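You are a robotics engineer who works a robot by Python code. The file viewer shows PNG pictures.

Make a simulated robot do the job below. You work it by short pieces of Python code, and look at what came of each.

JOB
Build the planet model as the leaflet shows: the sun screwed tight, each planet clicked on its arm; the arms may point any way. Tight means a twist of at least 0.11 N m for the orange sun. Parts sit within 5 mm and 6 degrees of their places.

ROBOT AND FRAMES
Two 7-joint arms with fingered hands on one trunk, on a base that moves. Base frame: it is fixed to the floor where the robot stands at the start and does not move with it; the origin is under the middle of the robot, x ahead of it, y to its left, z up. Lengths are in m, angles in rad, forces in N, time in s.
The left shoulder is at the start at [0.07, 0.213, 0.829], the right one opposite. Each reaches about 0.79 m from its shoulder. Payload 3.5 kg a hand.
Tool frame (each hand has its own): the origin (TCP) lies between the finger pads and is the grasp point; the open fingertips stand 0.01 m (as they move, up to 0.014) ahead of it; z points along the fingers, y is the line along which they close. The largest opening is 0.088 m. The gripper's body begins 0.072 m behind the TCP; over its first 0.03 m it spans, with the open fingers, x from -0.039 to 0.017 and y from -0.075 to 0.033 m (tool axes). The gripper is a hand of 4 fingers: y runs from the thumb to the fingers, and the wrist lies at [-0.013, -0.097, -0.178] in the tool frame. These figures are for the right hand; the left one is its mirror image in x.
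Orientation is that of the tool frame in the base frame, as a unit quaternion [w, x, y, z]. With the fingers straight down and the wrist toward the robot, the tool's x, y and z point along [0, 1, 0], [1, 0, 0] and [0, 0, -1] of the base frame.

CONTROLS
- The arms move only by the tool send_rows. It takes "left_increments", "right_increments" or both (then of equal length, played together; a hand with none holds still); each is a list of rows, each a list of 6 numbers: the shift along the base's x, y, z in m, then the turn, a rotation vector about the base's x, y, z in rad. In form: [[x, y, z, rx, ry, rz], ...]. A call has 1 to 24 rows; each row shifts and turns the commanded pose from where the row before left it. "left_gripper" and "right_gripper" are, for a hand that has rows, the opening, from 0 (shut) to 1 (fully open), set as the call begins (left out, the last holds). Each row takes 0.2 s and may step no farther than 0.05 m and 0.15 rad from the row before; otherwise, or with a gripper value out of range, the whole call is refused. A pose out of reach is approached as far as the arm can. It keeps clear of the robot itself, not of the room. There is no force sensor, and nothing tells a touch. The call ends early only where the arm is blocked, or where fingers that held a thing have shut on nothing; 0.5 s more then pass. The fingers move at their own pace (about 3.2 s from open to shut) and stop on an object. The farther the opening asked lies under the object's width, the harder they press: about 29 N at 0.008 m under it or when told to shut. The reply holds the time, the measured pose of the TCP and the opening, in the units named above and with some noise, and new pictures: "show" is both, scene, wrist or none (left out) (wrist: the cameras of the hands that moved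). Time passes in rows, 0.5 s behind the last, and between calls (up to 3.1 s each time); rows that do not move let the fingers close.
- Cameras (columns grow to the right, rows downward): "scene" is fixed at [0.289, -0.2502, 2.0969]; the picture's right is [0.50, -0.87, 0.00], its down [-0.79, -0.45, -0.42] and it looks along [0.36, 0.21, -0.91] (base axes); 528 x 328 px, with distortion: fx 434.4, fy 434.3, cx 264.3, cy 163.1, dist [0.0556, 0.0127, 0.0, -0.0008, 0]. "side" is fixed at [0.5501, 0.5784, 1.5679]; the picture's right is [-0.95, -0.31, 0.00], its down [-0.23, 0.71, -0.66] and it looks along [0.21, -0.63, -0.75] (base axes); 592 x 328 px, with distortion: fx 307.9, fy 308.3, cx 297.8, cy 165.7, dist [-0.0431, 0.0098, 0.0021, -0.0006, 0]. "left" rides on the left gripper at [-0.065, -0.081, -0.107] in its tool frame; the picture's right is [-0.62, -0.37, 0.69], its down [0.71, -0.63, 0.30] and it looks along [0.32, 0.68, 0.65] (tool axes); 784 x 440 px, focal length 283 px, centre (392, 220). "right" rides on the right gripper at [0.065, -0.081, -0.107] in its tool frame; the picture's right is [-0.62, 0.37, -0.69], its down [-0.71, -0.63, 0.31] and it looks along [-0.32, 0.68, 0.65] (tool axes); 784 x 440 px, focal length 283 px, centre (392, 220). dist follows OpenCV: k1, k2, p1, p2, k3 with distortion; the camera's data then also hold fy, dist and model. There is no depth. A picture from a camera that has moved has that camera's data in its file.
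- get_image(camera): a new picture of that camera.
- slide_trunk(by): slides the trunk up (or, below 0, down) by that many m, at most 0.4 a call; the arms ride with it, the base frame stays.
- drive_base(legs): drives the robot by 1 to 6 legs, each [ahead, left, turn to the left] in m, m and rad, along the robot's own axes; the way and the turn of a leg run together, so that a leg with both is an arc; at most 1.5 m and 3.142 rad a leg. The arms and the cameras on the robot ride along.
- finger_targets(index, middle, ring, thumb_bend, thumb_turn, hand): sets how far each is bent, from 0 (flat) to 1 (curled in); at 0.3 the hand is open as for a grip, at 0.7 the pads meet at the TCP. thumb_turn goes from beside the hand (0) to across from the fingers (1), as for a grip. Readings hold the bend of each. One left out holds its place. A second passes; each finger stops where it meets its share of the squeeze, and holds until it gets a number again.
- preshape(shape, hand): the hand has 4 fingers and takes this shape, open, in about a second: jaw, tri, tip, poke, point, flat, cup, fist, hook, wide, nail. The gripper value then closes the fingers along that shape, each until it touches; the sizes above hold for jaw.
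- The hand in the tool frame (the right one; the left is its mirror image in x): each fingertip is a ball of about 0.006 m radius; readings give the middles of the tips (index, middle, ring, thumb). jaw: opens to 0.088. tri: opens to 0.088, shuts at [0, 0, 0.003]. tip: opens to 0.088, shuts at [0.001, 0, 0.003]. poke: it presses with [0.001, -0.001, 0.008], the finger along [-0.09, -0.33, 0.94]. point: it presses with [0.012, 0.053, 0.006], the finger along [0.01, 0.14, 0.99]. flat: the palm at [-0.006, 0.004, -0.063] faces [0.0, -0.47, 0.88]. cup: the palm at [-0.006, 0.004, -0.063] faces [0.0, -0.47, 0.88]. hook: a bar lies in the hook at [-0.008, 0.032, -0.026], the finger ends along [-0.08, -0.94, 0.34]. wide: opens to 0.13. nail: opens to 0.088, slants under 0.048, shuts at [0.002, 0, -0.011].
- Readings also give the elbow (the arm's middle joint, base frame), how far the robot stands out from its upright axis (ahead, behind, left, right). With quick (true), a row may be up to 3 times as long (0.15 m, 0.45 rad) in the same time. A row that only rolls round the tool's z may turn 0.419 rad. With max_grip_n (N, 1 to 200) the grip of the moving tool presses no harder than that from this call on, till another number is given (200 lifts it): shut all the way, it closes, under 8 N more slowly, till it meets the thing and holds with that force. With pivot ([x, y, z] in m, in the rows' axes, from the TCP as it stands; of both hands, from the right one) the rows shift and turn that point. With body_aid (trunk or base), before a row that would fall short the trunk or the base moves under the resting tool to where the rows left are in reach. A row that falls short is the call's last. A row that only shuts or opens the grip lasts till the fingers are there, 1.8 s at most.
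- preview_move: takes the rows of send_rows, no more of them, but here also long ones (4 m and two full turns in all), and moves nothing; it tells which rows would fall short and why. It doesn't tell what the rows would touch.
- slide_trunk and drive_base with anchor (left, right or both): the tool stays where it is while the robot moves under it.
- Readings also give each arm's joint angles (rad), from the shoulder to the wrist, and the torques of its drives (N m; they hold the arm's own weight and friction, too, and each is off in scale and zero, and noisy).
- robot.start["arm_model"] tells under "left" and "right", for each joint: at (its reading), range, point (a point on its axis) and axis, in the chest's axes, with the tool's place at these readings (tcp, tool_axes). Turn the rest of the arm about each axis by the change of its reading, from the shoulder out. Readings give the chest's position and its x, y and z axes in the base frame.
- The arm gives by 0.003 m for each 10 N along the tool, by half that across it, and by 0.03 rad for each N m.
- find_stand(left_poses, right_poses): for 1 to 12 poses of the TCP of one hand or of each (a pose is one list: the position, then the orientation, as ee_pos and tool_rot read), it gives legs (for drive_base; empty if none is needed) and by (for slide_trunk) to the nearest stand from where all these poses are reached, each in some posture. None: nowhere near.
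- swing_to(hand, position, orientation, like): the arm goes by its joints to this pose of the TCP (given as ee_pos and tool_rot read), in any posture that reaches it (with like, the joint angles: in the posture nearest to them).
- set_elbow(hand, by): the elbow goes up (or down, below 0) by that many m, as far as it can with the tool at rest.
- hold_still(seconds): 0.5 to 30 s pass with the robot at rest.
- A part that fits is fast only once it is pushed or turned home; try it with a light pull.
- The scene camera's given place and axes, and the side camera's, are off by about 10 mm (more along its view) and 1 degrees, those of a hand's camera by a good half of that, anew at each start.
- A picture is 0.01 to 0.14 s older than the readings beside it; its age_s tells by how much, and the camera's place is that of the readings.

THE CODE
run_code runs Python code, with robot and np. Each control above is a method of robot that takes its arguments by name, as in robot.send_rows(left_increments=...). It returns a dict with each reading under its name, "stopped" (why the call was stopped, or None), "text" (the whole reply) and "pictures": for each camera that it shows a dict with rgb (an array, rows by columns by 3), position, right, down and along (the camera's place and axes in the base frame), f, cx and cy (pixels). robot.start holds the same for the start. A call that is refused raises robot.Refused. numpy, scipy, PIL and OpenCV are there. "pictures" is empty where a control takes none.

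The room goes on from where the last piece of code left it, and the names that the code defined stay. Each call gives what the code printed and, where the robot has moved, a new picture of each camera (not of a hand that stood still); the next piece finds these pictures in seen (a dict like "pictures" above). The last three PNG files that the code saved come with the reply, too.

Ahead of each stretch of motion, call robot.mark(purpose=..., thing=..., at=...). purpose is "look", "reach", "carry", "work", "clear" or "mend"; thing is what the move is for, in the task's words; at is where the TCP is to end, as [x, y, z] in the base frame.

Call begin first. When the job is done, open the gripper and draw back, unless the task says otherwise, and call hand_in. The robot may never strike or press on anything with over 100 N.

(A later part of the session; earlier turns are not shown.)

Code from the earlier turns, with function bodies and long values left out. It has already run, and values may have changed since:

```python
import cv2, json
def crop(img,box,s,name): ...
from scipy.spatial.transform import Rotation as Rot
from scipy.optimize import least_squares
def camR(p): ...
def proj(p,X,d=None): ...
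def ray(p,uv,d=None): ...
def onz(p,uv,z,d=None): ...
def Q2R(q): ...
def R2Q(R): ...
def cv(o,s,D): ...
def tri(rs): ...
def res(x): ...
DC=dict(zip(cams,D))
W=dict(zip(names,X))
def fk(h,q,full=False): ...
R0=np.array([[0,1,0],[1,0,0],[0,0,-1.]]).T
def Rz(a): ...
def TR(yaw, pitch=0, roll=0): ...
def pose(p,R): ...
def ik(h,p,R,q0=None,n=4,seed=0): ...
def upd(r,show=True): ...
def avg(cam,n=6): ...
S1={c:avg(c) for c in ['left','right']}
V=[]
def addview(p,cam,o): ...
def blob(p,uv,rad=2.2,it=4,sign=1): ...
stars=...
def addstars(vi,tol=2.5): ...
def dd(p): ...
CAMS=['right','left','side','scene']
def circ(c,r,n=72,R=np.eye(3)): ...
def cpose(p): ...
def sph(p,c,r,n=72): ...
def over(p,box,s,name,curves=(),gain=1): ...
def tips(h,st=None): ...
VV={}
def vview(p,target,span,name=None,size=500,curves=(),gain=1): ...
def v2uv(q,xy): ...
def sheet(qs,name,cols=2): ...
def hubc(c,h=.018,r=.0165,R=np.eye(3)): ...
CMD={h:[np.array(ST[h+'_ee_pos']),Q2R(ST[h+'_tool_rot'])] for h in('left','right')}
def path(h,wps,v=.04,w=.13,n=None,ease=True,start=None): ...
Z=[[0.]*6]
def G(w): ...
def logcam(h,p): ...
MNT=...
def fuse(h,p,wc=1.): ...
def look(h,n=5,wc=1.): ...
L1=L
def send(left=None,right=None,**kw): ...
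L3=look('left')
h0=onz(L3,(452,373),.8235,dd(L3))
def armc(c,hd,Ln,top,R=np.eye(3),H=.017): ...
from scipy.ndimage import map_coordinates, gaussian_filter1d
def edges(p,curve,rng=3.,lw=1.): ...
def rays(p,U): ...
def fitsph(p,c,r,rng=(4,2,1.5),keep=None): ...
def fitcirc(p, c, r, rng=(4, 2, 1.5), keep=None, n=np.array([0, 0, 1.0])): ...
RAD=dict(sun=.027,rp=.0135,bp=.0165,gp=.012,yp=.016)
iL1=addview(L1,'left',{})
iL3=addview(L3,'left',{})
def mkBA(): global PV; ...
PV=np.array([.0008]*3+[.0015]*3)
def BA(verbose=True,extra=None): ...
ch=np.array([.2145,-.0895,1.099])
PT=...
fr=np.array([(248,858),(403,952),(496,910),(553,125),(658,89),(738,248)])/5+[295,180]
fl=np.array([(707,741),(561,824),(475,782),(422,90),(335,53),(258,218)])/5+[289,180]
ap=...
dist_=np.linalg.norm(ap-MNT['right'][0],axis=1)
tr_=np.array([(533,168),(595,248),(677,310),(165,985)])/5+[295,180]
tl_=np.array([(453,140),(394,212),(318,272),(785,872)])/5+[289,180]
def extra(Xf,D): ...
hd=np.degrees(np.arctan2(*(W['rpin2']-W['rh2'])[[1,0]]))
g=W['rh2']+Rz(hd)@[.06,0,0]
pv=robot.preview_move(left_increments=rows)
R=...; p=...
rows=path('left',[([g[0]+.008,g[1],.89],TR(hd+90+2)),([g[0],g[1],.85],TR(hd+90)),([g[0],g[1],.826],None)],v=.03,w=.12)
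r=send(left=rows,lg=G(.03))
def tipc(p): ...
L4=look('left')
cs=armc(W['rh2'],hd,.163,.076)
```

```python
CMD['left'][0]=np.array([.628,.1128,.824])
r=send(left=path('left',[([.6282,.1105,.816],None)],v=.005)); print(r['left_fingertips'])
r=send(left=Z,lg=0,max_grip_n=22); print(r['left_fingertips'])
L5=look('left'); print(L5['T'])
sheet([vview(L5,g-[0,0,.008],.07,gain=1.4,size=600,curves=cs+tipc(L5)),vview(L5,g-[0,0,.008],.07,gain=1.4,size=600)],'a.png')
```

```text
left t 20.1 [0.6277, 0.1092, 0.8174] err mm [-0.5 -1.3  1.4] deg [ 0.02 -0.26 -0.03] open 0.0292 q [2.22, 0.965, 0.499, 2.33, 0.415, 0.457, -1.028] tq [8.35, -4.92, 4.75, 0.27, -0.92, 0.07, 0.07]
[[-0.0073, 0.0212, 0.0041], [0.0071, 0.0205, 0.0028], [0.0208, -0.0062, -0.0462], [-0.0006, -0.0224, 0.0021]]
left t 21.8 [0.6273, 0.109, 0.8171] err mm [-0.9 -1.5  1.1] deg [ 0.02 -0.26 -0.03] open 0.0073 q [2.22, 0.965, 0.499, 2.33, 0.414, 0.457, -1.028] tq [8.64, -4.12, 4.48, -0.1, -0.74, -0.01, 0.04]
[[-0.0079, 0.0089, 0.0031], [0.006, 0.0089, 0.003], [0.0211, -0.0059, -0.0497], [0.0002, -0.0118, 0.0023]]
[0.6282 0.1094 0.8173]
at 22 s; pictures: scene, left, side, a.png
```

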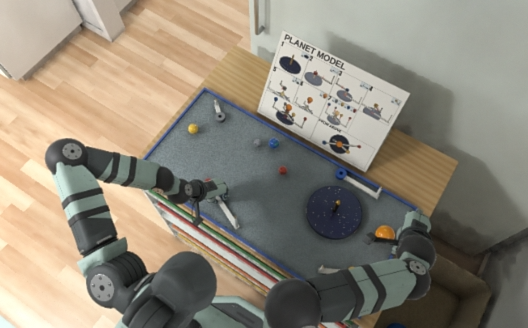

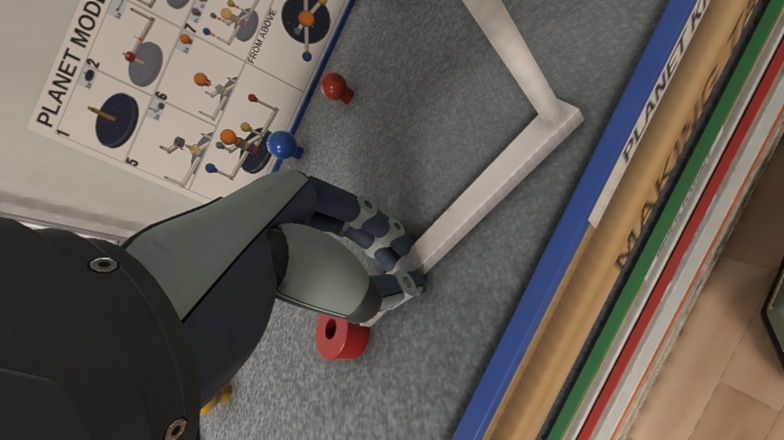

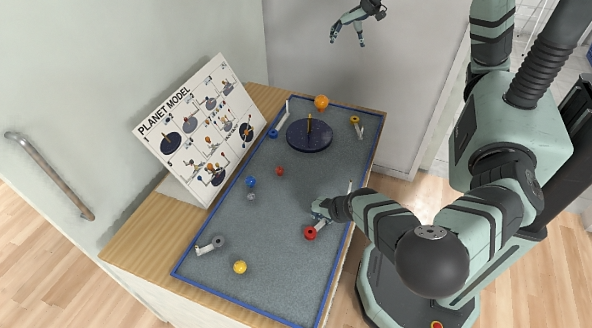

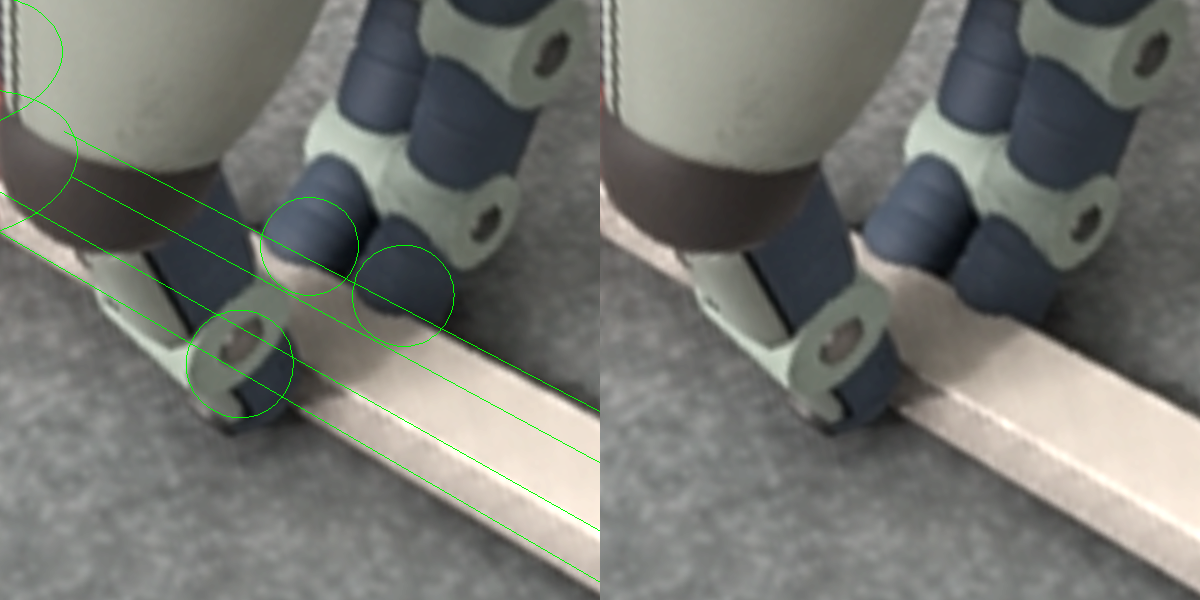

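```python
robot.mark(purpose='carry',thing='red arm',at=[.712,-.208,.835])
r=send(left=path('left',[([.6282,.1105,.825],None)],v=.005,ease=False)); print(r['left_fingertips'])
L6=look('left'); print(L6['T'])
def tv(p,pt,span,**k): return vview(p,p['T']+p['Rt']@np.array(pt),span,**k)
sheet([tv(p,c,s,gain=1.4,size=450) for p in(L5,L6) for c,s in(([0,0,.003],.06),([.06,0,0],.07),([-.1,0,-.02],.09))],'a.png',3)
```

```text
left t 22.6 [0.6279, 0.109, 0.8271] err mm [-0.3 -1.5  2.1] deg [-0.04 -0.16 -0.13] open 0.0063 q [2.243, 0.981, 0.52, 2.344, 0.457, 0.442, -1.009] tq [9.51, -4.86, 5.25, -0.81, -0.88, 0.13, 0.1]
[[-0.0092, 0.0079, 0.0039], [0.0043, 0.0101, 0.003], [0.021, -0.0041, -0.0533], [0.0002, -0.0118, 0.0023]]
[0.628  0.1098 0.8263]
at 23 s; pictures: scene, left, side, a.png
```

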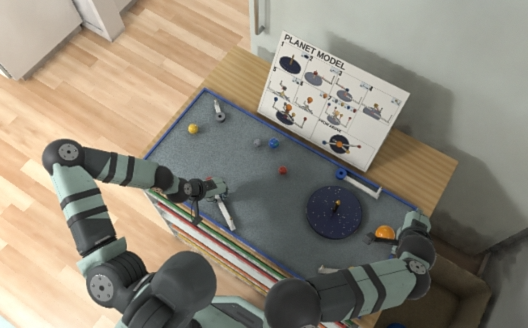

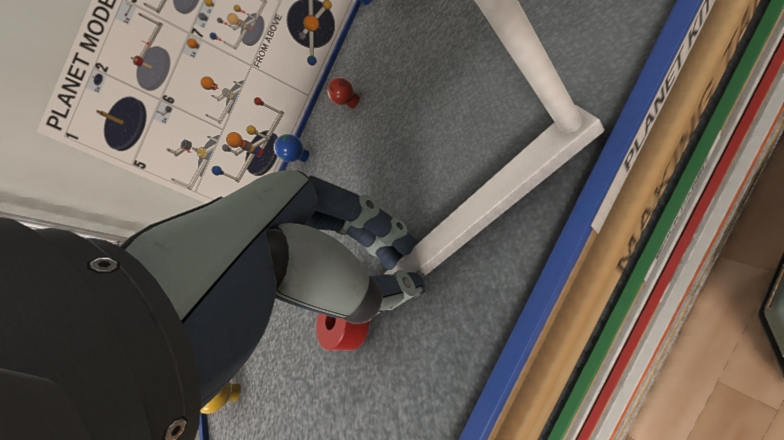

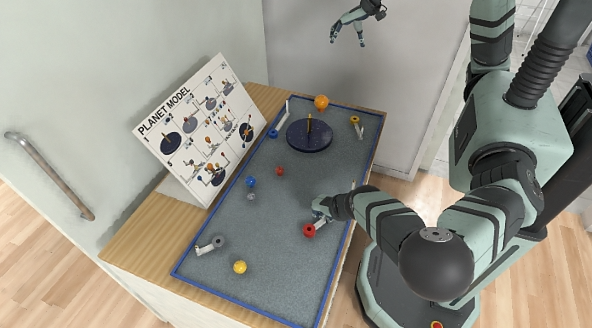

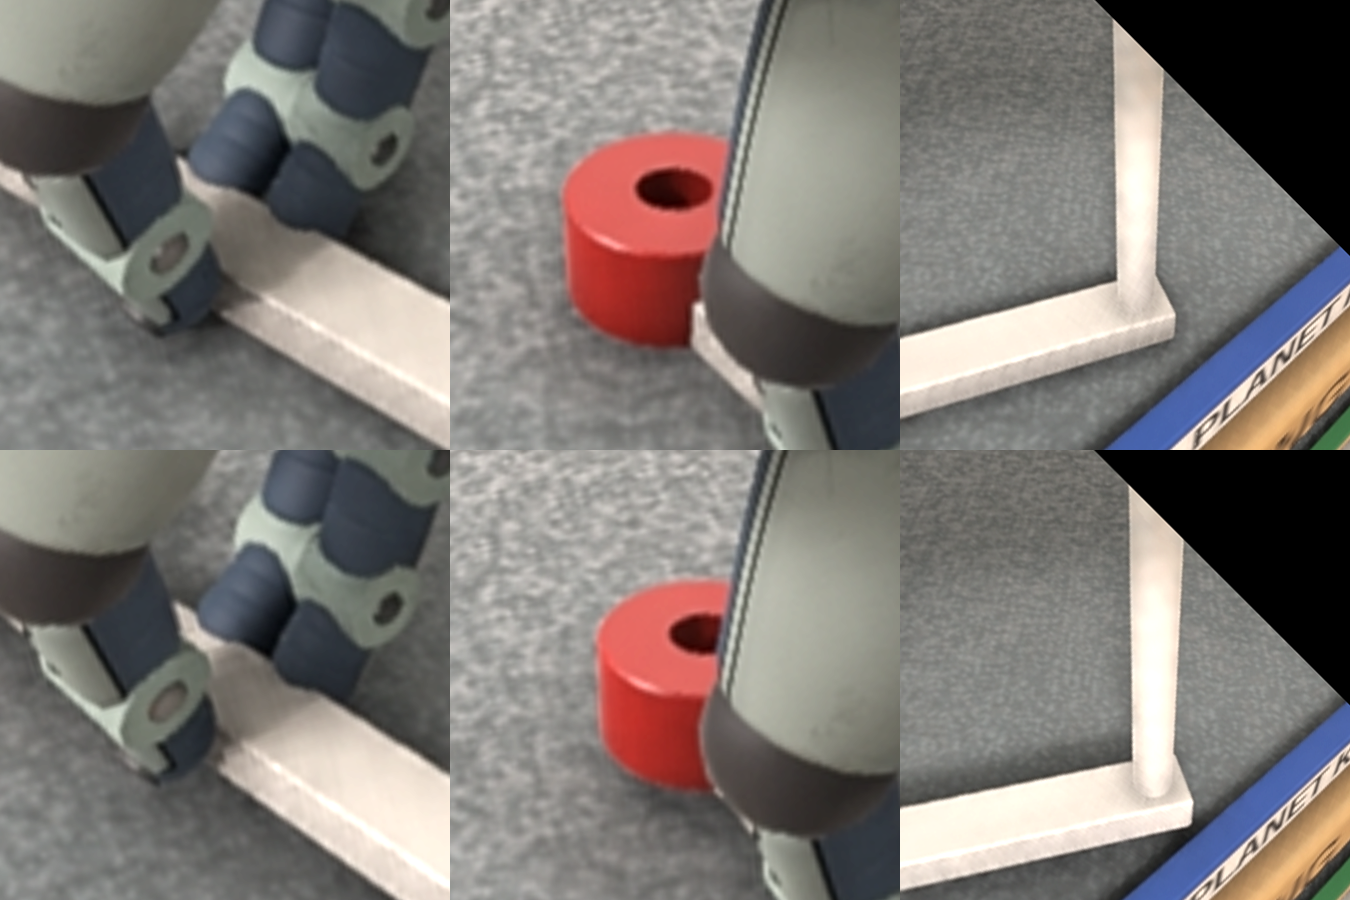

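```python
from scipy.spatial import ConvexHull
def chan(p,c):
    k='ch_'+c
    if k not in p:
        a=p['rgb'].astype(float); R_,G_,B_=a[...,0],a[...,1],a[...,2]; S=a.sum(2)/3+25
        p[k]={'w':R_,'r':(R_-G_)/S*100,'b':(B_-R_)/S*120,'y':(R_-B_)/S*100,'o':(R_-B_)/S*100,'k':-a.max(2),'g':R_}[c]
    return p[k]
def cyl(x,r,z0,z1,n=48): return np.r_[circ([x,0,z0],r,n)[:-1],circ([x,0,z1],r,n)[:-1]]
def box(x0,x1,w,z0,z1): return np.array([[x,y,z] for x in(x0,x1) for y in(-w,w) for z in(z0,z1)])
HH=.017
def armmodel(Ln,top,c,bh=.009):  # origin: middle of the hub's top
    return [(cyl(0,.0165,-HH,0),c,0),(box(.015,Ln+.006,.007,-HH,-HH+bh),'w',0),(cyl(Ln,.004,-HH+bh,top-.007),'w',0),(circ([0,0,0],.0057,32)[:-1],'k',1)]
def samples(p,model,c,R,rng,thr=2.):
    Us=[proj(p,c+P@R.T,dd(p)) for P,_,_ in model]; Hs=[ConvexHull(u).vertices for u in Us]; out=[]; Hh,Ww=p['rgb'].shape[:2]
    for k,(P,ch,inner) in enumerate(model):
        u=Us[k]; hv=Hs[k]; acc=0; pts=[]
        for a,b in zip(hv,np.roll(hv,-1)):
            l=np.linalg.norm(u[b]-u[a])
            if l<1e-6: continue
            tg=(u[b]-u[a])/l
            while acc<l: pts.append((P[a]+(P[b]-P[a])*acc/l,[tg[1],-tg[0]])); acc+=(1.5 if l<15 else 3)
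            acc-=l
        X=np.array([x for x,_ in pts]); N=np.array([n for _,n in pts]); U=proj(p,c+X@R.T,dd(p))
        ok=(U[:,0]>3)&(U[:,1]>3)&(U[:,0]<Ww-3)&(U[:,1]<Hh-3)
        if not inner:
            for j in range(len(model)):
                if j!=k and not model[j][2]:
                    poly=Us[j][Hs[j]].astype(np.float32); ok&=np.array([cv2.pointPolygonTest(poly,(float(x),float(y)),True)<-1 for x,y in U])
        if not ok.any(): continue
        X,N,U=X[ok],N[ok],U[ok]; s=np.arange(-rng-1,rng+1.01,.1); Q=U[:,None]+N[:,None]*s[None,:,None]
        pr=map_coordinates(chan(p,ch),[Q[...,1]-.5,Q[...,0]-.5],order=1,mode='nearest')
        gr=-gaussian_filter1d(pr,6,axis=1,order=1,mode='nearest')*10
        if ch=='g': gr=np.abs(gr)
        i=gr.argmax(1); gm=gr.max(1); ok=(np.abs(s[i])<rng)&(gm>max(thr,.35*np.percentile(gm,75)))
        out.append((X[ok],N[ok],Q[np.arange(len(i)),i][ok]))
    return [np.concatenate(x) for x in zip(*out)]
def fitobj(ps,model,c,R,rngs=(10,6,3,2,1.5),prior=(.02,.3)):
    c=np.array(c,float); c0,R0_=c.copy(),R.copy()
    for g_ in rngs:
        Sx=[samples(p,model,c,R,g_*(1 if p['cam'] in MNT else .5) if g_>3 else g_) for p in ps]
        def f(x):
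            Rn=Rot.from_rotvec(x[3:]).as_matrix()@R
            return np.concatenate([((proj(p,c+x[:3]+X@Rn.T,dd(p))-E)*N).sum(1) for p,(X,N,E) in zip(ps,Sx)]+[(c+x[:3]-c0)/prior[0],Rot.from_matrix(Rn@R0_.T).as_rotvec()/prior[1]])
        s=least_squares(f,np.zeros(6),loss='cauchy',f_scale=.22*g_,x_scale=[.001]*3+[.01]*3); c=c+s.x[:3]; R=Rot.from_rotvec(s.x[3:]).as_matrix()@R
    print('fit',c,'ypr',Rot.from_matrix(R).as_euler('ZYX',degrees=True).round(2),'n',[len(x[0]) for x in Sx],'med %.2f'%np.median(np.abs(s.fun)))
    return c,R
def mcurves(p,model,c,R):
    o=[]
    for P,_,_ in model:
        X=c+P@R.T; hv=ConvexHull(proj(p,X,dd(p))).vertices; o.append(X[np.r_[hv,hv[0]]])
    return o
def intool(p,c,R): return p['Rt'].T@(c-p['T']),p['Rt'].T@R
def outtool(p,c,R): return p['T']+p['Rt']@c,p['Rt']@R
MR=armmodel(.163,.077,'r')
f4=fitobj([L4],MR,W['rh2'],Rz(hd)); f5=fitobj([L5],MR,*f4)
Rg=Rz(-5)@f5[1]; f6=fitobj([L6],MR,f5[0]+f5[1]@[.06,0,0]-Rg@[.06,0,0]+[0,0,.009],Rg)
r=upd(robot.hold_still(seconds=1.0),False); print(r['left_fingertips'],r['t'])
L7=look('left'); f7=fitobj([L7],MR,*f6)
for p,f in((L5,f5),(L6,f6),(L7,f7)): print(intool(p,*f)[0],intool(p,f[0]+f[1]@[.06,0,-.008],f[1])[0])
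over(L7,(280,0,640,400),3,'a.png',mcurves(L7,MR,*f7))
```

```text
fit [0.6554 0.1631 0.8233] ypr [-116.53   -0.26    0.55] n [307] med 0.16
fit [0.6555 0.164  0.8233] ypr [-117.17   -0.21   -0.02] n [328] med 0.15
fit [0.6601 0.1613 0.8311] ypr [-122.81   -1.03   -0.16] n [313] med 0.15
[[-0.0092, 0.0079, 0.0039], [0.0051, 0.0091, 0.0028], [0.0206, -0.0034, -0.0555], [0.0002, -0.0118, 0.0023]] 23.6
fit [0.6584 0.1621 0.8315] ypr [-120.69   -0.66   -0.11] n [328] med 0.16
[ 0.0611  0.0001 -0.0059] [ 0.0011 -0.0007  0.0018]
[ 0.0605  0.0059 -0.0048] [ 0.0007 -0.0008  0.0021]
[ 0.0603  0.0037 -0.0052] [ 0.0004 -0.0009  0.0022]
at 24 s; pictures: scene, side, a.png
```

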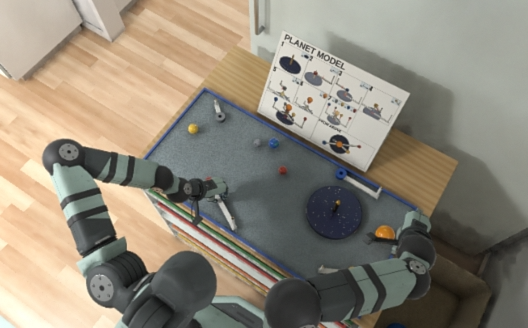

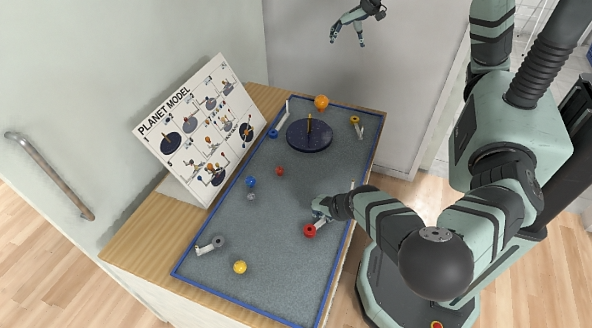

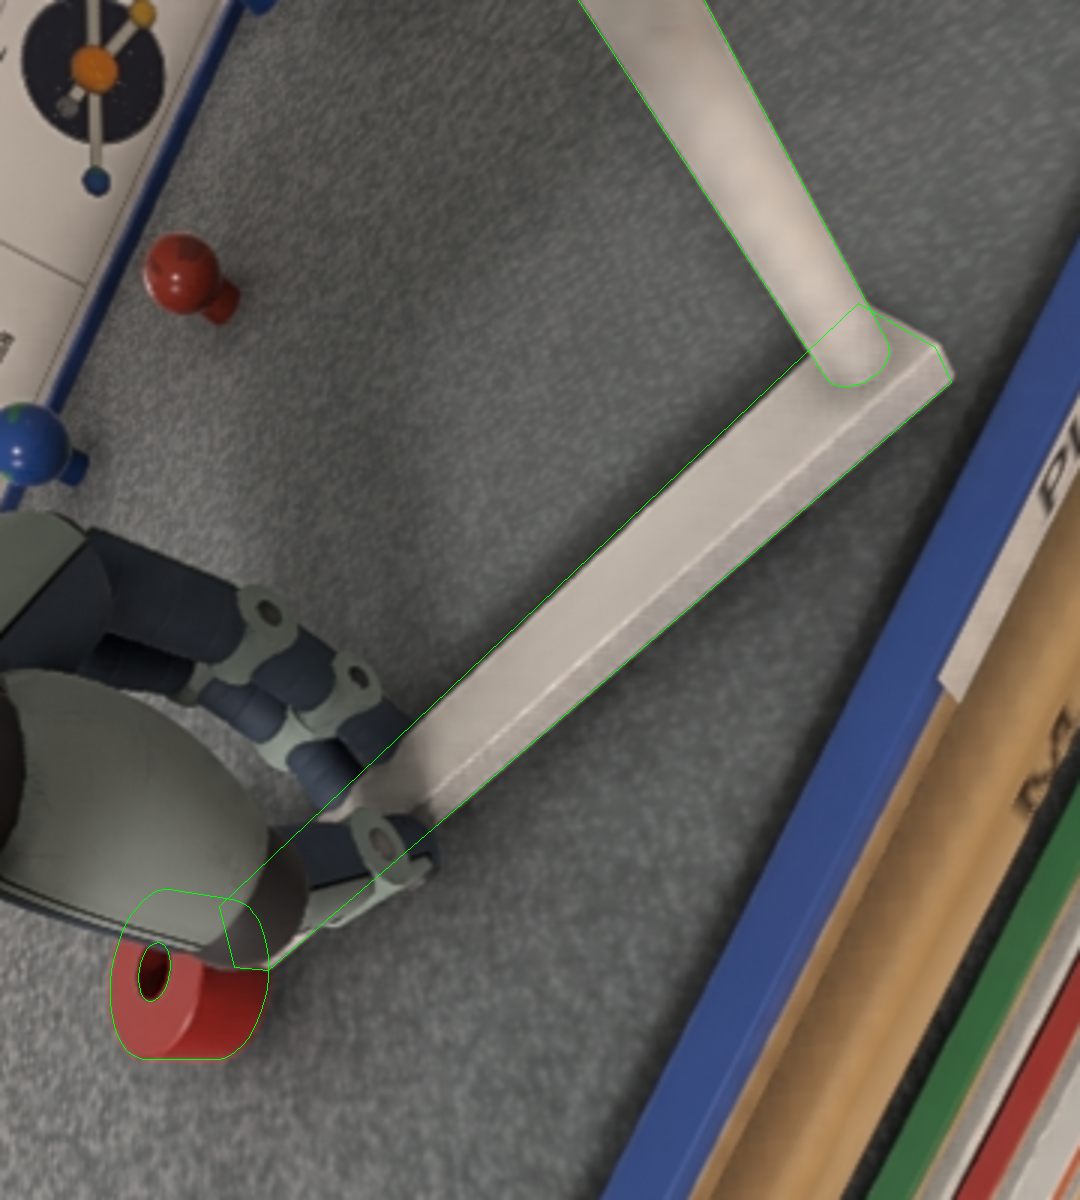

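```python
from scipy.interpolate import PchipInterpolator
def spath(h,wps,v=.03,w=.12,ramp=3,n=None,start=None):
    p,R=start or CMD[h]; P=[np.array(p)]; Rs=[R]
    for a,b in wps: P.append(np.array(a,float)); Rs.append(Rs[-1] if b is None else b)
    P=np.array(P); E=np.unwrap(np.array([Rot.from_matrix(x@R0.T).as_euler('ZYX') for x in Rs]),axis=0)
    c=np.maximum(np.maximum(np.linalg.norm(np.diff(P,axis=0),axis=1)/v,np.linalg.norm(np.diff(E,axis=0),axis=1)/w),1e-4); C=np.r_[0,np.cumsum(c)]
    F=PchipInterpolator(C,np.c_[P,E])
    def wts(N): i=np.arange(N); return np.minimum(1,np.minimum(i+1,N-i)/(ramp+.0))
    N=n or next(k for k in range(1,200) if wts(k).sum()>=C[-1])
    wt=wts(N); Y=F(np.cumsum(wt)/wt.sum()*C[-1]); rows=[]; pp,Rp=P[0],Rs[0]
    for y in Y:
        Rn=Rot.from_euler('ZYX',y[3:]).as_matrix()@R0; rows.append(np.r_[y[:3]-pp,Rot.from_matrix(Rn@Rp.T).as_rotvec()].tolist()); pp,Rp=y[:3],Rn
    return rows
def ok(left=None,right=None):
    n=max(len(left or []),len(right or [])); a={h+'_increments':x+Z*(n-len(x)) for h,x in(('left',left),('right',right)) if x}
    t=robot.preview_move(**a)['text']; good='every row is in reach' in t
    if not good: print(t)
    return good
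def place(rel,c,R):  # tool pose that puts the held thing at (c,R)
    Rt=R@rel[1].T; return np.array(c)-Rt@rel[0],Rt
rel=intool(L7,*f7); POST=W['post']*[1,1,0]
Tg,Rg=place(rel,POST+[0,0,.938],Rz(170)); print(Tg,Rot.from_matrix(Rg@R0.T).as_euler('ZYX',degrees=True))
rows=spath('left',[([.635,.07,.86],TR(-35)),([.685,-.11,.93],TR(-80)),(Tg,Rg)],v=.028)
print(len(rows))
if ok(rows):
    r=send(left=rows); print(r['left_fingertips'],r['chest position'])
    L8=look('left'); R8=look('right')
    f8=fitobj([L8],MR,*outtool(L8,*rel))
    print(intool(L8,*f8)[0])
    sheet([vview(p,W['post']+[0,0,.01],.1,gain=gn,size=600,curves=[W['post']]+mcurves(p,MR,*f8)) for p,gn in((L8,1.5),(R8,1))],'a.png')
```

```text
[ 0.7122 -0.2081  0.9322] [-95.7167  -0.2965   0.6115]
15
left t 27.2 [0.711, -0.2109, 0.9362] err mm [-1.2 -2.8  4. ] deg [-0.14 -0.08  0.1 ] open 0.0062 q [2.056, -0.012, 0.92, 1.283, 0.225, -0.696, -1.4] tq [15.56, 2.32, 4.69, -3.52, -0.92, 0.14, 0.02]
[[-0.009, 0.0084, 0.0038], [0.0051, 0.0091, 0.0028], [0.0206, -0.0034, -0.0555], [-0.002, -0.0129, 0.0017]] [0.2148, -0.0898, 1.099]
fit [ 0.7699 -0.2137  0.942 ] ypr [176.42   3.11  -2.05] n [274] med 0.20
[ 0.0581 -0.0016 -0.0065]
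at 27 s; pictures: scene, left, side, a.png
```

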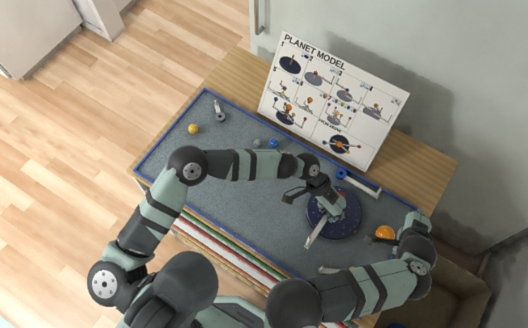

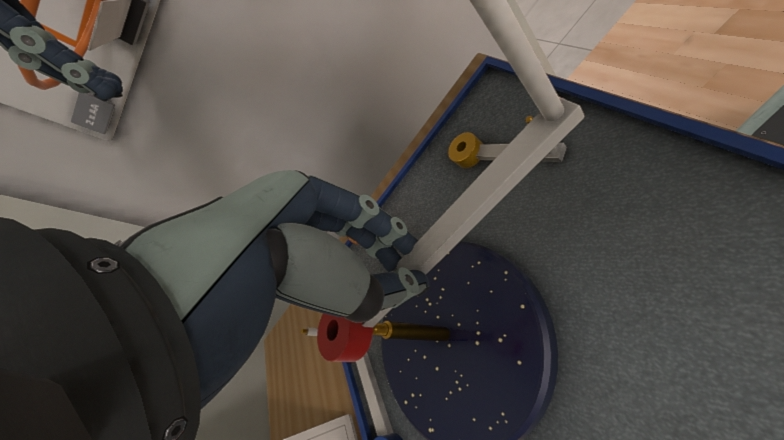

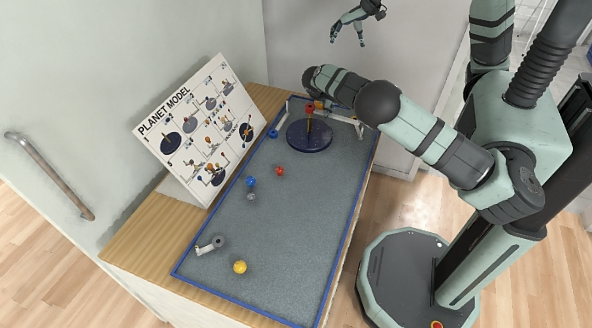

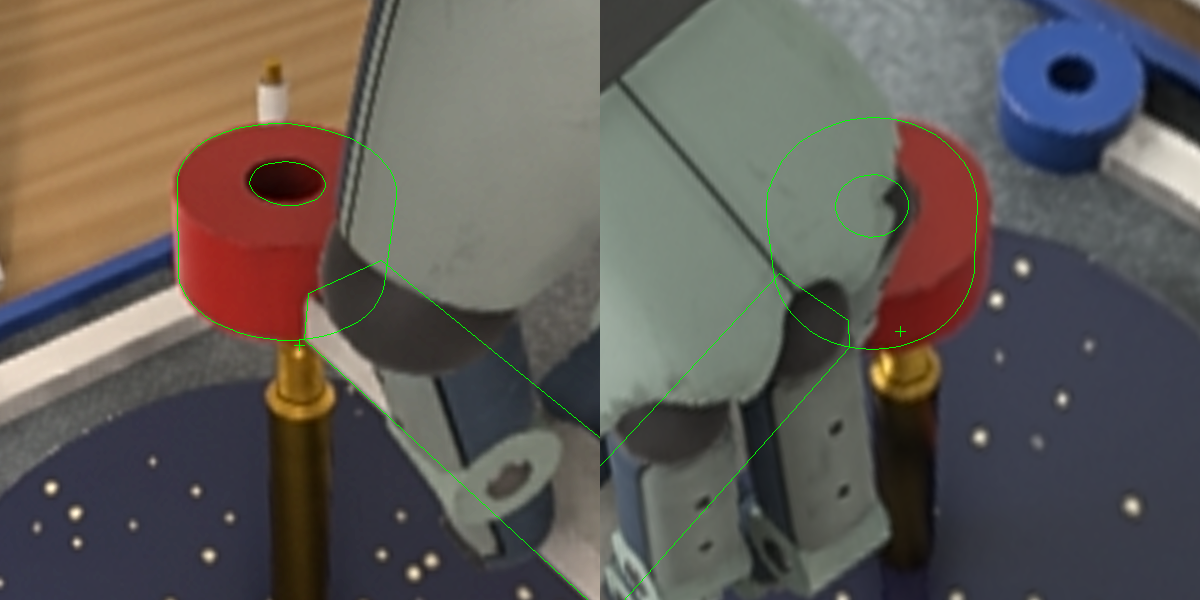

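```python
from scipy.ndimage import maximum_filter, gaussian_filter
# full star catalogue from the right camera's first close view
p=S1['right']; gI=p['rgb'].astype(float)[:,:,:2].sum(2); dg=gaussian_filter(gI,.7)-gaussian_filter(gI,2.5)
ys,xs=np.nonzero((dg==maximum_filter(dg,5))&(dg>25)); NS=len(stars)
for x,y in zip(xs,ys):
    X_=onz(p,(x+.5,y+.5),.8235,dd(p))
    if np.linalg.norm((X_-POST)[:2])<.08 and not(138<x<168 and 128<y<182):
        uv=blob(p,(x+.5,y+.5))
        if uv is None: continue
        X_=onz(p,uv,.8235,dd(p))
        if min(np.linalg.norm(X_-W[f's{i}']) for i in range(NS))>.002: W[f's{NS}']=X_; V[4]['o'][f's{NS}']=uv; NS+=1
print(NS)
DISC=[np.zeros(3),0.]  # later shift and turn of the base
def starsW():
    S=np.array([W[f's{i}'] for i in range(NS)]); c=W['post']*[1,1,0]; return (S-c)@Rz(DISC[1]).T+c+DISC[0]
def detect(p):
    gI=p['rgb'].astype(float)[:,:,:2].sum(2); dg=gaussian_filter(gI,.9)-gaussian_filter(gI,3)
    ys,xs=np.nonzero((dg==maximum_filter(dg,5))&(dg>12)&(gaussian_filter(gI,4)<190)); return np.c_[xs,ys]+.5
def match(p,tol):
    if 'det' not in p: p['det']=detect(p)
    U=proj(p,starsW(),dd(p)); o={}
    for i,u in enumerate(U):
        d=np.linalg.norm(p['det']-u,axis=1); j=d.argmin()
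        if d[j]<tol:
            b=blob(p,p['det'][j],rad=2.6)
            if b is not None: o[i]=b
    return o
def loc(p,tols=(5,3,1.5),k=2):
    p.setdefault('dv',np.zeros(6)); S=starsW()
    for tol in tols:
        o=match(p,tol); ii=list(o)
        if len(ii)<4: print('loc: few stars',len(ii)); return o
        uv=np.array([o[i] for i in ii])
        s=least_squares(lambda x:np.r_[((proj(p,S[ii],DC[p['cam']]+x)-uv)/.3).ravel(),x/PV/[k,k,k,1,1,1]],p['dv'],loss='cauchy',f_scale=tol,x_scale=.001); p['dv']=s.x
    print('loc',p['cam'],len(ii),'med px %.2f'%(np.median(np.abs(s.fun))*.3),(p['dv']*1000).round(1)); return o
o=loc(L8); iL8=addview(L8,'left',{f's{i}':u for i,u in o.items()})
V[iL8]['o']['yh']=fitcirc(L8,W['yh'],.0057)[1]
BA(False,extra); print({c:(DC[c]*1000).round(1) for c in MNT},W['post'],W['s0'],W['yh']); loc(R8)
f8=fitobj([L8],MR,*outtool(L8,*intool(L5,*f5)))
f8=fitobj([L8,R8],MR,*f8,rngs=(3,2,1.5))
def postmodel(): return [(cyl(0,.0052,.0,.068),'y',0),(cyl(0,.0037,.068,.081),'y',0)]
PB=np.r_[W['post'][:2],W['s0'][2]]
sheet([vview(p,W['post']+[0,0,-.015],.12,gain=gn,size=700,curves=mcurves(p,postmodel(),PB,np.eye(3))+mcurves(p,MR,*f8)) for p,gn in((L8,1.7),(R8,1.2))],'a.png')
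over(L8,(280,0,640,440),2.5,'b.png',mcurves(L8,MR,*f8),1.4)
```

```text
64
loc left 48 med px 0.09 [-0.4 -0.6 -0.4  0.2 -1.1  0.2]
{'left': array([ 0.6,  2. , -9.6, -4.8, -9.7, -3. ]), 'right': array([ 2. , -2.1, -0. , -1.4,  8.5,  7.6])} [ 0.772  -0.2177  0.9057] [ 0.7336 -0.1642  0.8232] [ 0.6316 -0.3455  0.8233]
loc right 43 med px 0.10 [-0.6 -0.2 -0.3  0.  -0.2  1. ]
fit [ 0.7699 -0.2138  0.9426] ypr [176.47   3.22  -1.97] n [274] med 0.20
fit [ 0.7712 -0.2142  0.9419] ypr [175.17   1.49   0.22] n [282, 115] med 0.26
at 27 s; pictures: a.png, b.png
```

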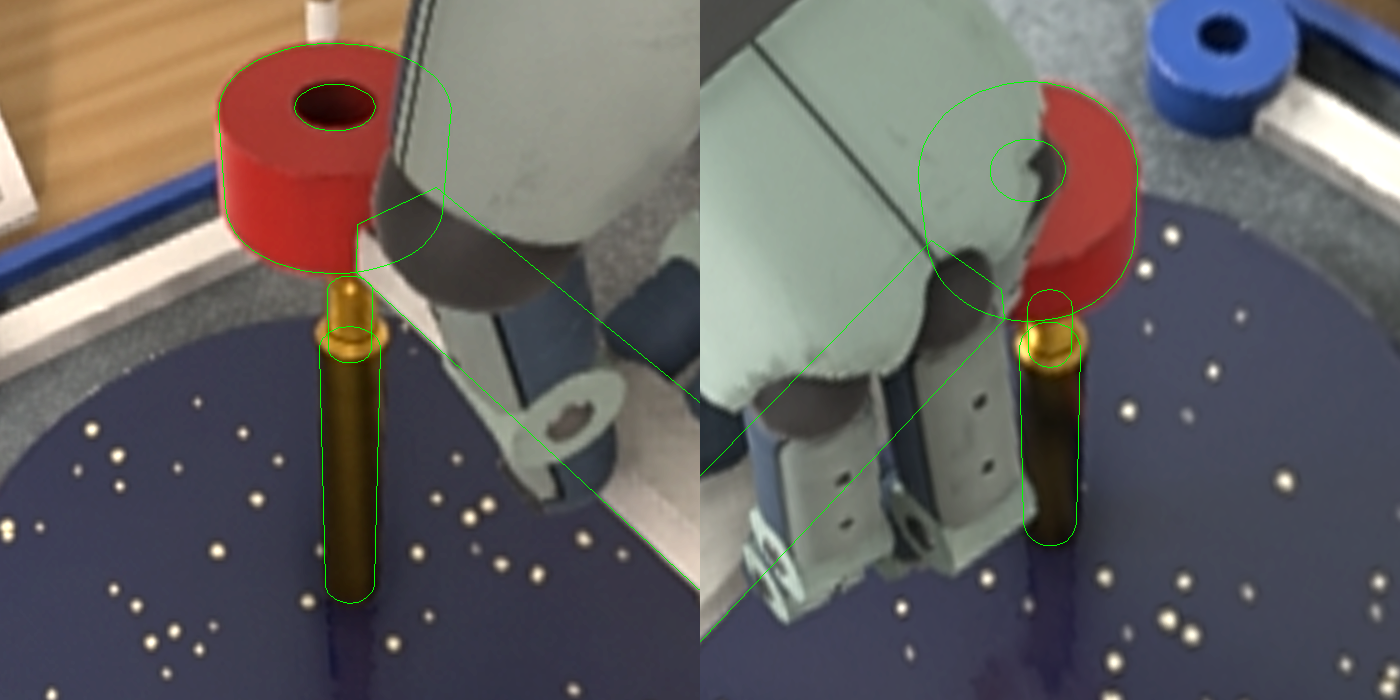

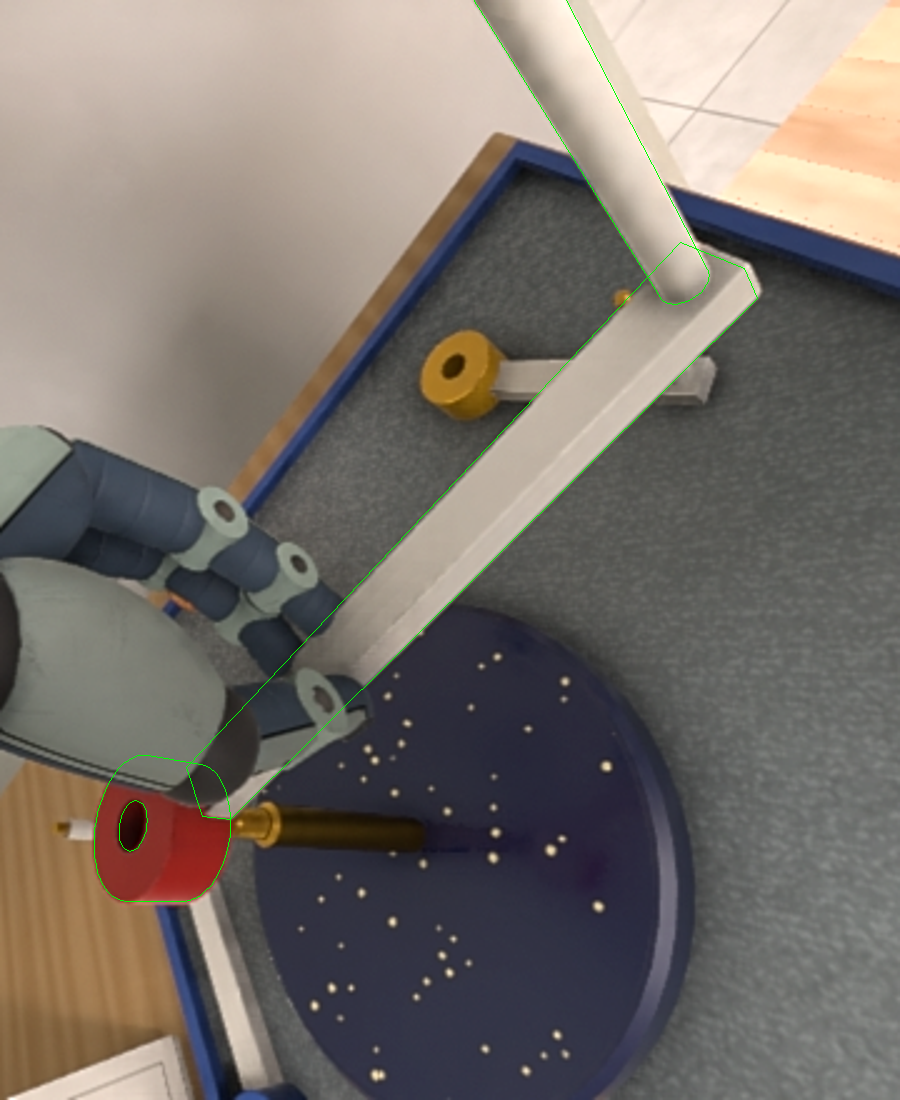

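```python
def armmodel(Ln,top,c,bh=.009,rod=None):
    return [(cyl(0,.0166,-HH,0),c,0),(box(.015,Ln+.006,.007,-HH,-HH+bh),'w',0),(cyl(Ln,.004,-HH+bh,rod or top-.007),'g',0),(circ([0,0,0],.0058,32)[:-1],'k',1)]
MR=armmodel(.163,.077,'r')
for p,f in((L4,f4),(L5,f5)): fitobj([p],MR,*f,rngs=(3,2,1.5))
f8=fitobj([L8],MR,*outtool(L8,*intool(L5,*f5)),rngs=(4,3,2,1.5,1.5))
f8b=fitobj([L8,R8],MR,*f8,rngs=(2,1.5,1.5))
for rr in(.0052,.0055):
    fp=fitobj([L8,S1['right']],[(cyl(0,rr,.0,.067),'y',0),(cyl(0,.0037,.068,.081),'y',0)],PB,np.eye(3),rngs=(2,1.5),prior=(.01,.0001))
sheet([vview(p,W['post']+[0,0,.012],.07,gain=gn,size=700,curves=mcurves(p,MR,*f8b)) for p,gn in((L8,1.7),(R8,1.2))],'a.png')
over(L8,(280,0,640,440),2.5,'b.png',mcurves(L8,MR,*f8b),1.4)
```

```text
fit [0.6555 0.163  0.8233] ypr [-116.55   -0.22    0.67] n [305] med 0.16
fit [0.6555 0.164  0.8233] ypr [-117.16   -0.15    0.07] n [333] med 0.15
fit [ 0.7709 -0.2141  0.9421] ypr [175.37   1.7   -0.56] n [303] med 0.20
fit [ 0.7711 -0.2142  0.9419] ypr [175.18   1.51  -0.  ] n [302, 116] med 0.20
fit [ 0.7719 -0.218   0.8228] ypr [0. 0. 0.] n [67, 41] med 0.26
fit [ 0.7722 -0.2183  0.823 ] ypr [ 0. -0.  0.] n [68, 45] med 0.39
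at 27 s; pictures: a.png, b.png
```

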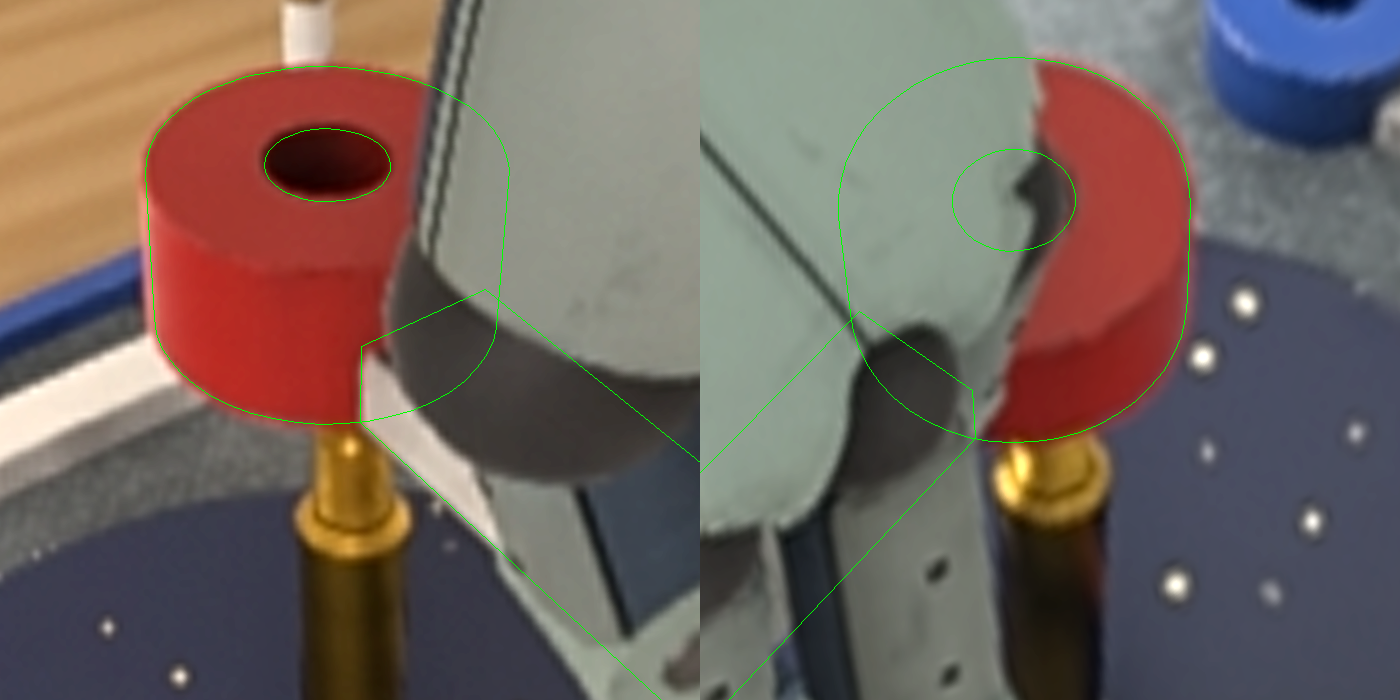

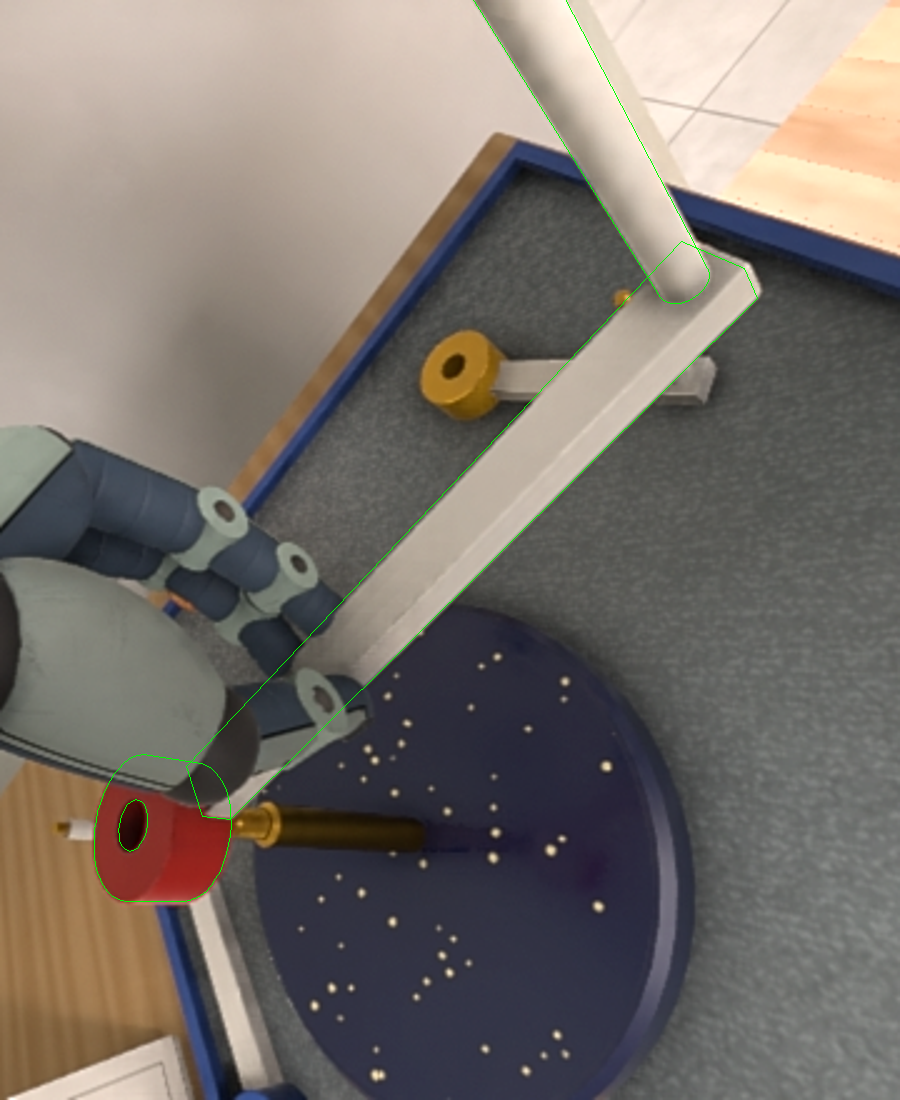

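```python
POST=np.array([.7720,-.2180,0])
def truet(p):
    t,R=cpose(p); h=p['cam']; t0,Rm=cpose(PT[h]); Rt=R@Rm.T; return t-Rt@t0,Rt
def aim(p,cur,c,R):
    h=p['cam']; T,Rt=truet(p); dR=R@cur[1].T; Tn=np.array(c)+dR@(T-cur[0]); return p['cmd'][0]+Tn-T,dR@p['cmd'][1]
def lev(R): return Rz(Rot.from_matrix(R).as_euler('ZYX',degrees=True)[0])
def carryfit(p0,f,p1):
    T0,Ra=truet(p0); T1,Rb=truet(p1); return T1+Rb@Ra.T@(f[0]-T0),Rb@Ra.T@f[1]
Rl=lev(f8b[1])
rows=path('left',[aim(L8,f8b,POST+[0,0,.929],Rl)],n=3)+path('left',[aim(L8,f8b,POST+[0,0,.913],Rl)],n=3,start=aim(L8,f8b,POST+[0,0,.929],Rl))
r=send(left=rows); print(r['left_fingertips'])
L9=look('left'); R9=look('right'); loc(L9); loc(R9)
f9=fitobj([L9],MR,*carryfit(L8,f8b,L9),rngs=(8,4,2)); f9=fitobj([L9,R9],MR,*f9,rngs=(2,1.5,1.5))
sheet([vview(p,W['post'],.08,gain=gn,size=600,curves=mcurves(p,MR,*f9)) for p,gn in((L9,1.7),(R9,1.2))],'a.png')
```

```text
left t 29.5 [0.7118, -0.2128, 0.9057] err mm [-1.2 -0.9  0.8] deg [-0.18  0.01  0.1 ] open 0.0059 q [1.991, -0.035, 0.895, 1.251, 0.202, -0.686, -1.408] tq [16.31, 1.94, 4.78, -4.15, -0.89, -0.1, 0.07]
[[-0.0097, 0.0078, 0.0032], [0.0051, 0.0091, 0.0028], [0.0206, -0.0034, -0.0555], [-0.0008, -0.0123, 0.0023]]
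loc left 40 med px 0.05 [ 0.2  0.1 -0.3 -0.6  0.  -0.6]
loc right 36 med px 0.10 [-0.8 -0.3 -0.3 -0.1 -0.1  0.8]
fit [ 0.7708 -0.2183  0.9121] ypr [172.91   0.69  -1.99] n [320] med 0.30
fit [ 0.7711 -0.2187  0.9118] ypr [172.97   1.32  -0.36] n [295, 109] med 0.39
at 30 s; pictures: scene, left, side, a.png
```

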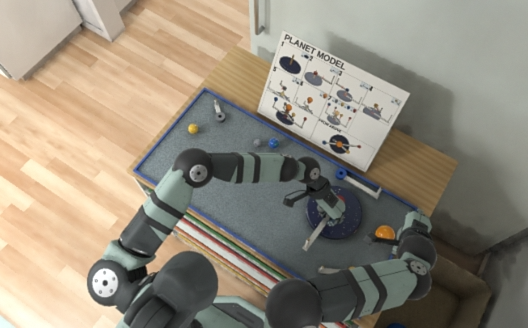

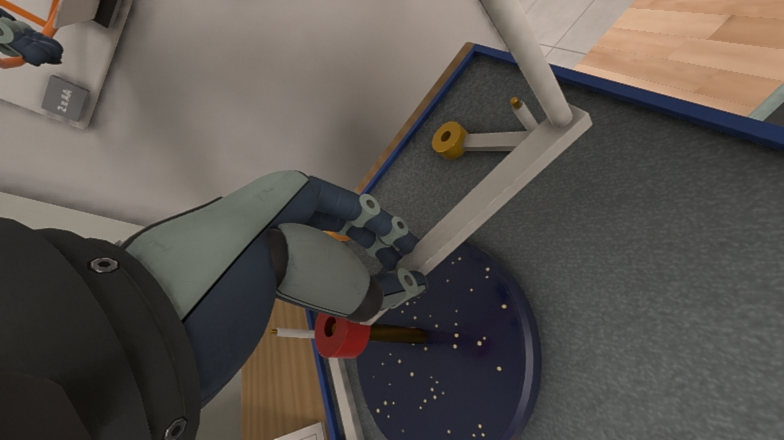

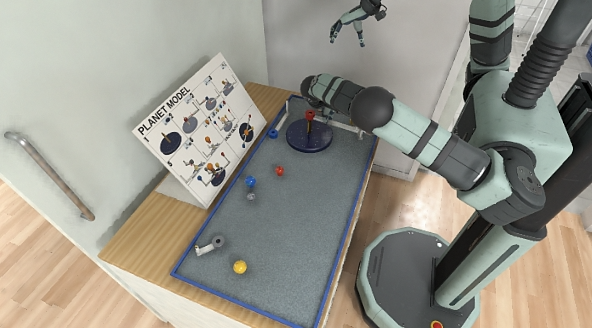

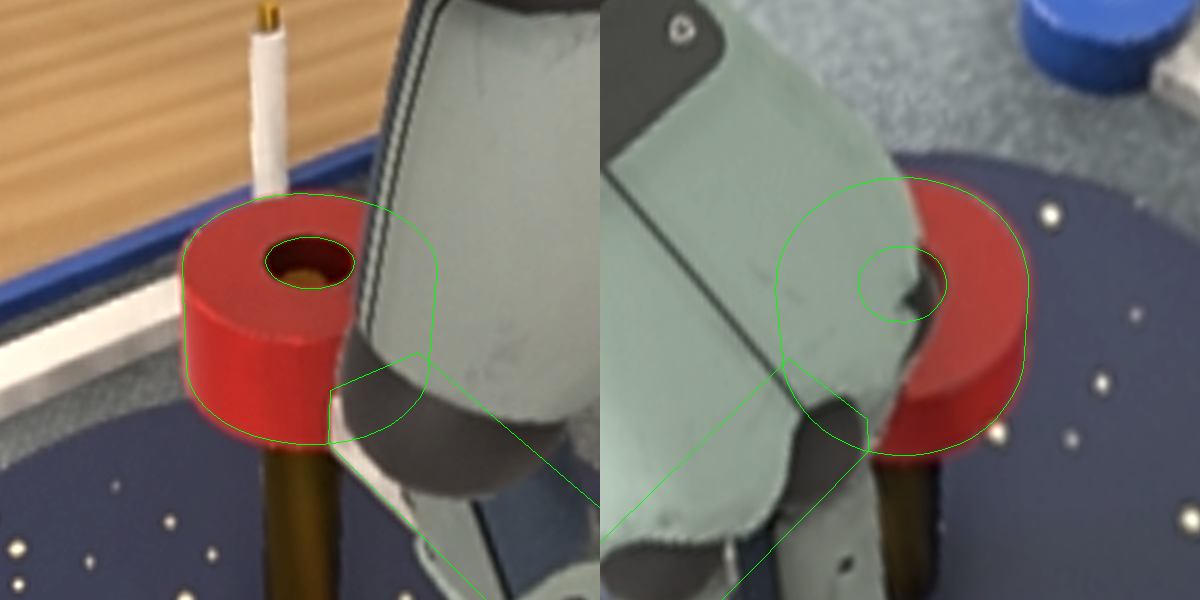

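```python
Rl=lev(f9[1]); a1=aim(L9,f9,POST+[0,0,.909],Rl); a2=aim(L9,f9,POST+[0,0,.893],Rl)
r=send(left=path('left',[a1],n=1)+path('left',[a2],n=4,ease=False,start=a1)); print(r['left_fingertips'])
L10=look('left'); R10=look('right'); loc(L10); loc(R10)
f10=fitobj([L10],MR,*carryfit(L9,f9,L10),rngs=(8,4,2)); f10=fitobj([L10,R10],MR,*f10,rngs=(2,1.5,1.5))
sheet([vview(p,W['post']-[0,0,.02],.08,gain=gn,size=600,curves=mcurves(p,MR,*f10)) for p,gn in((L10,1.7),(R10,1.2))],'a.png')
```

```text
left t 30.9 [0.7126, -0.2133, 0.8872] err mm [-1.2 -2.1 -0.3] deg [0.09 0.14 0.1 ] open 0.0056 q [1.944, -0.049, 0.878, 1.21, 0.19, -0.705, -1.414] tq [16.41, 1.42, 4.76, -3.87, -0.94, 0.05, 0.02]
[[-0.0098, 0.0082, 0.0042], [0.0035, 0.0095, 0.0028], [0.0206, -0.0034, -0.0555], [-0.0022, -0.0118, 0.0014]]
loc left 36 med px 0.08 [ 0.3  0.5 -0.9 -0.3  0.1 -0.6]
loc right 37 med px 0.10 [-0.9 -0.4 -0.2 -0.4 -0.   1.1]
fit [ 0.7706 -0.2175  0.8927] ypr [173.99  -0.3   -6.1 ] n [311] med 0.42
fit [ 0.7704 -0.2181  0.8929] ypr [173.89  -0.07  -7.12] n [281, 75] med 0.29
at 31 s; pictures: scene, left, side, a.png
```

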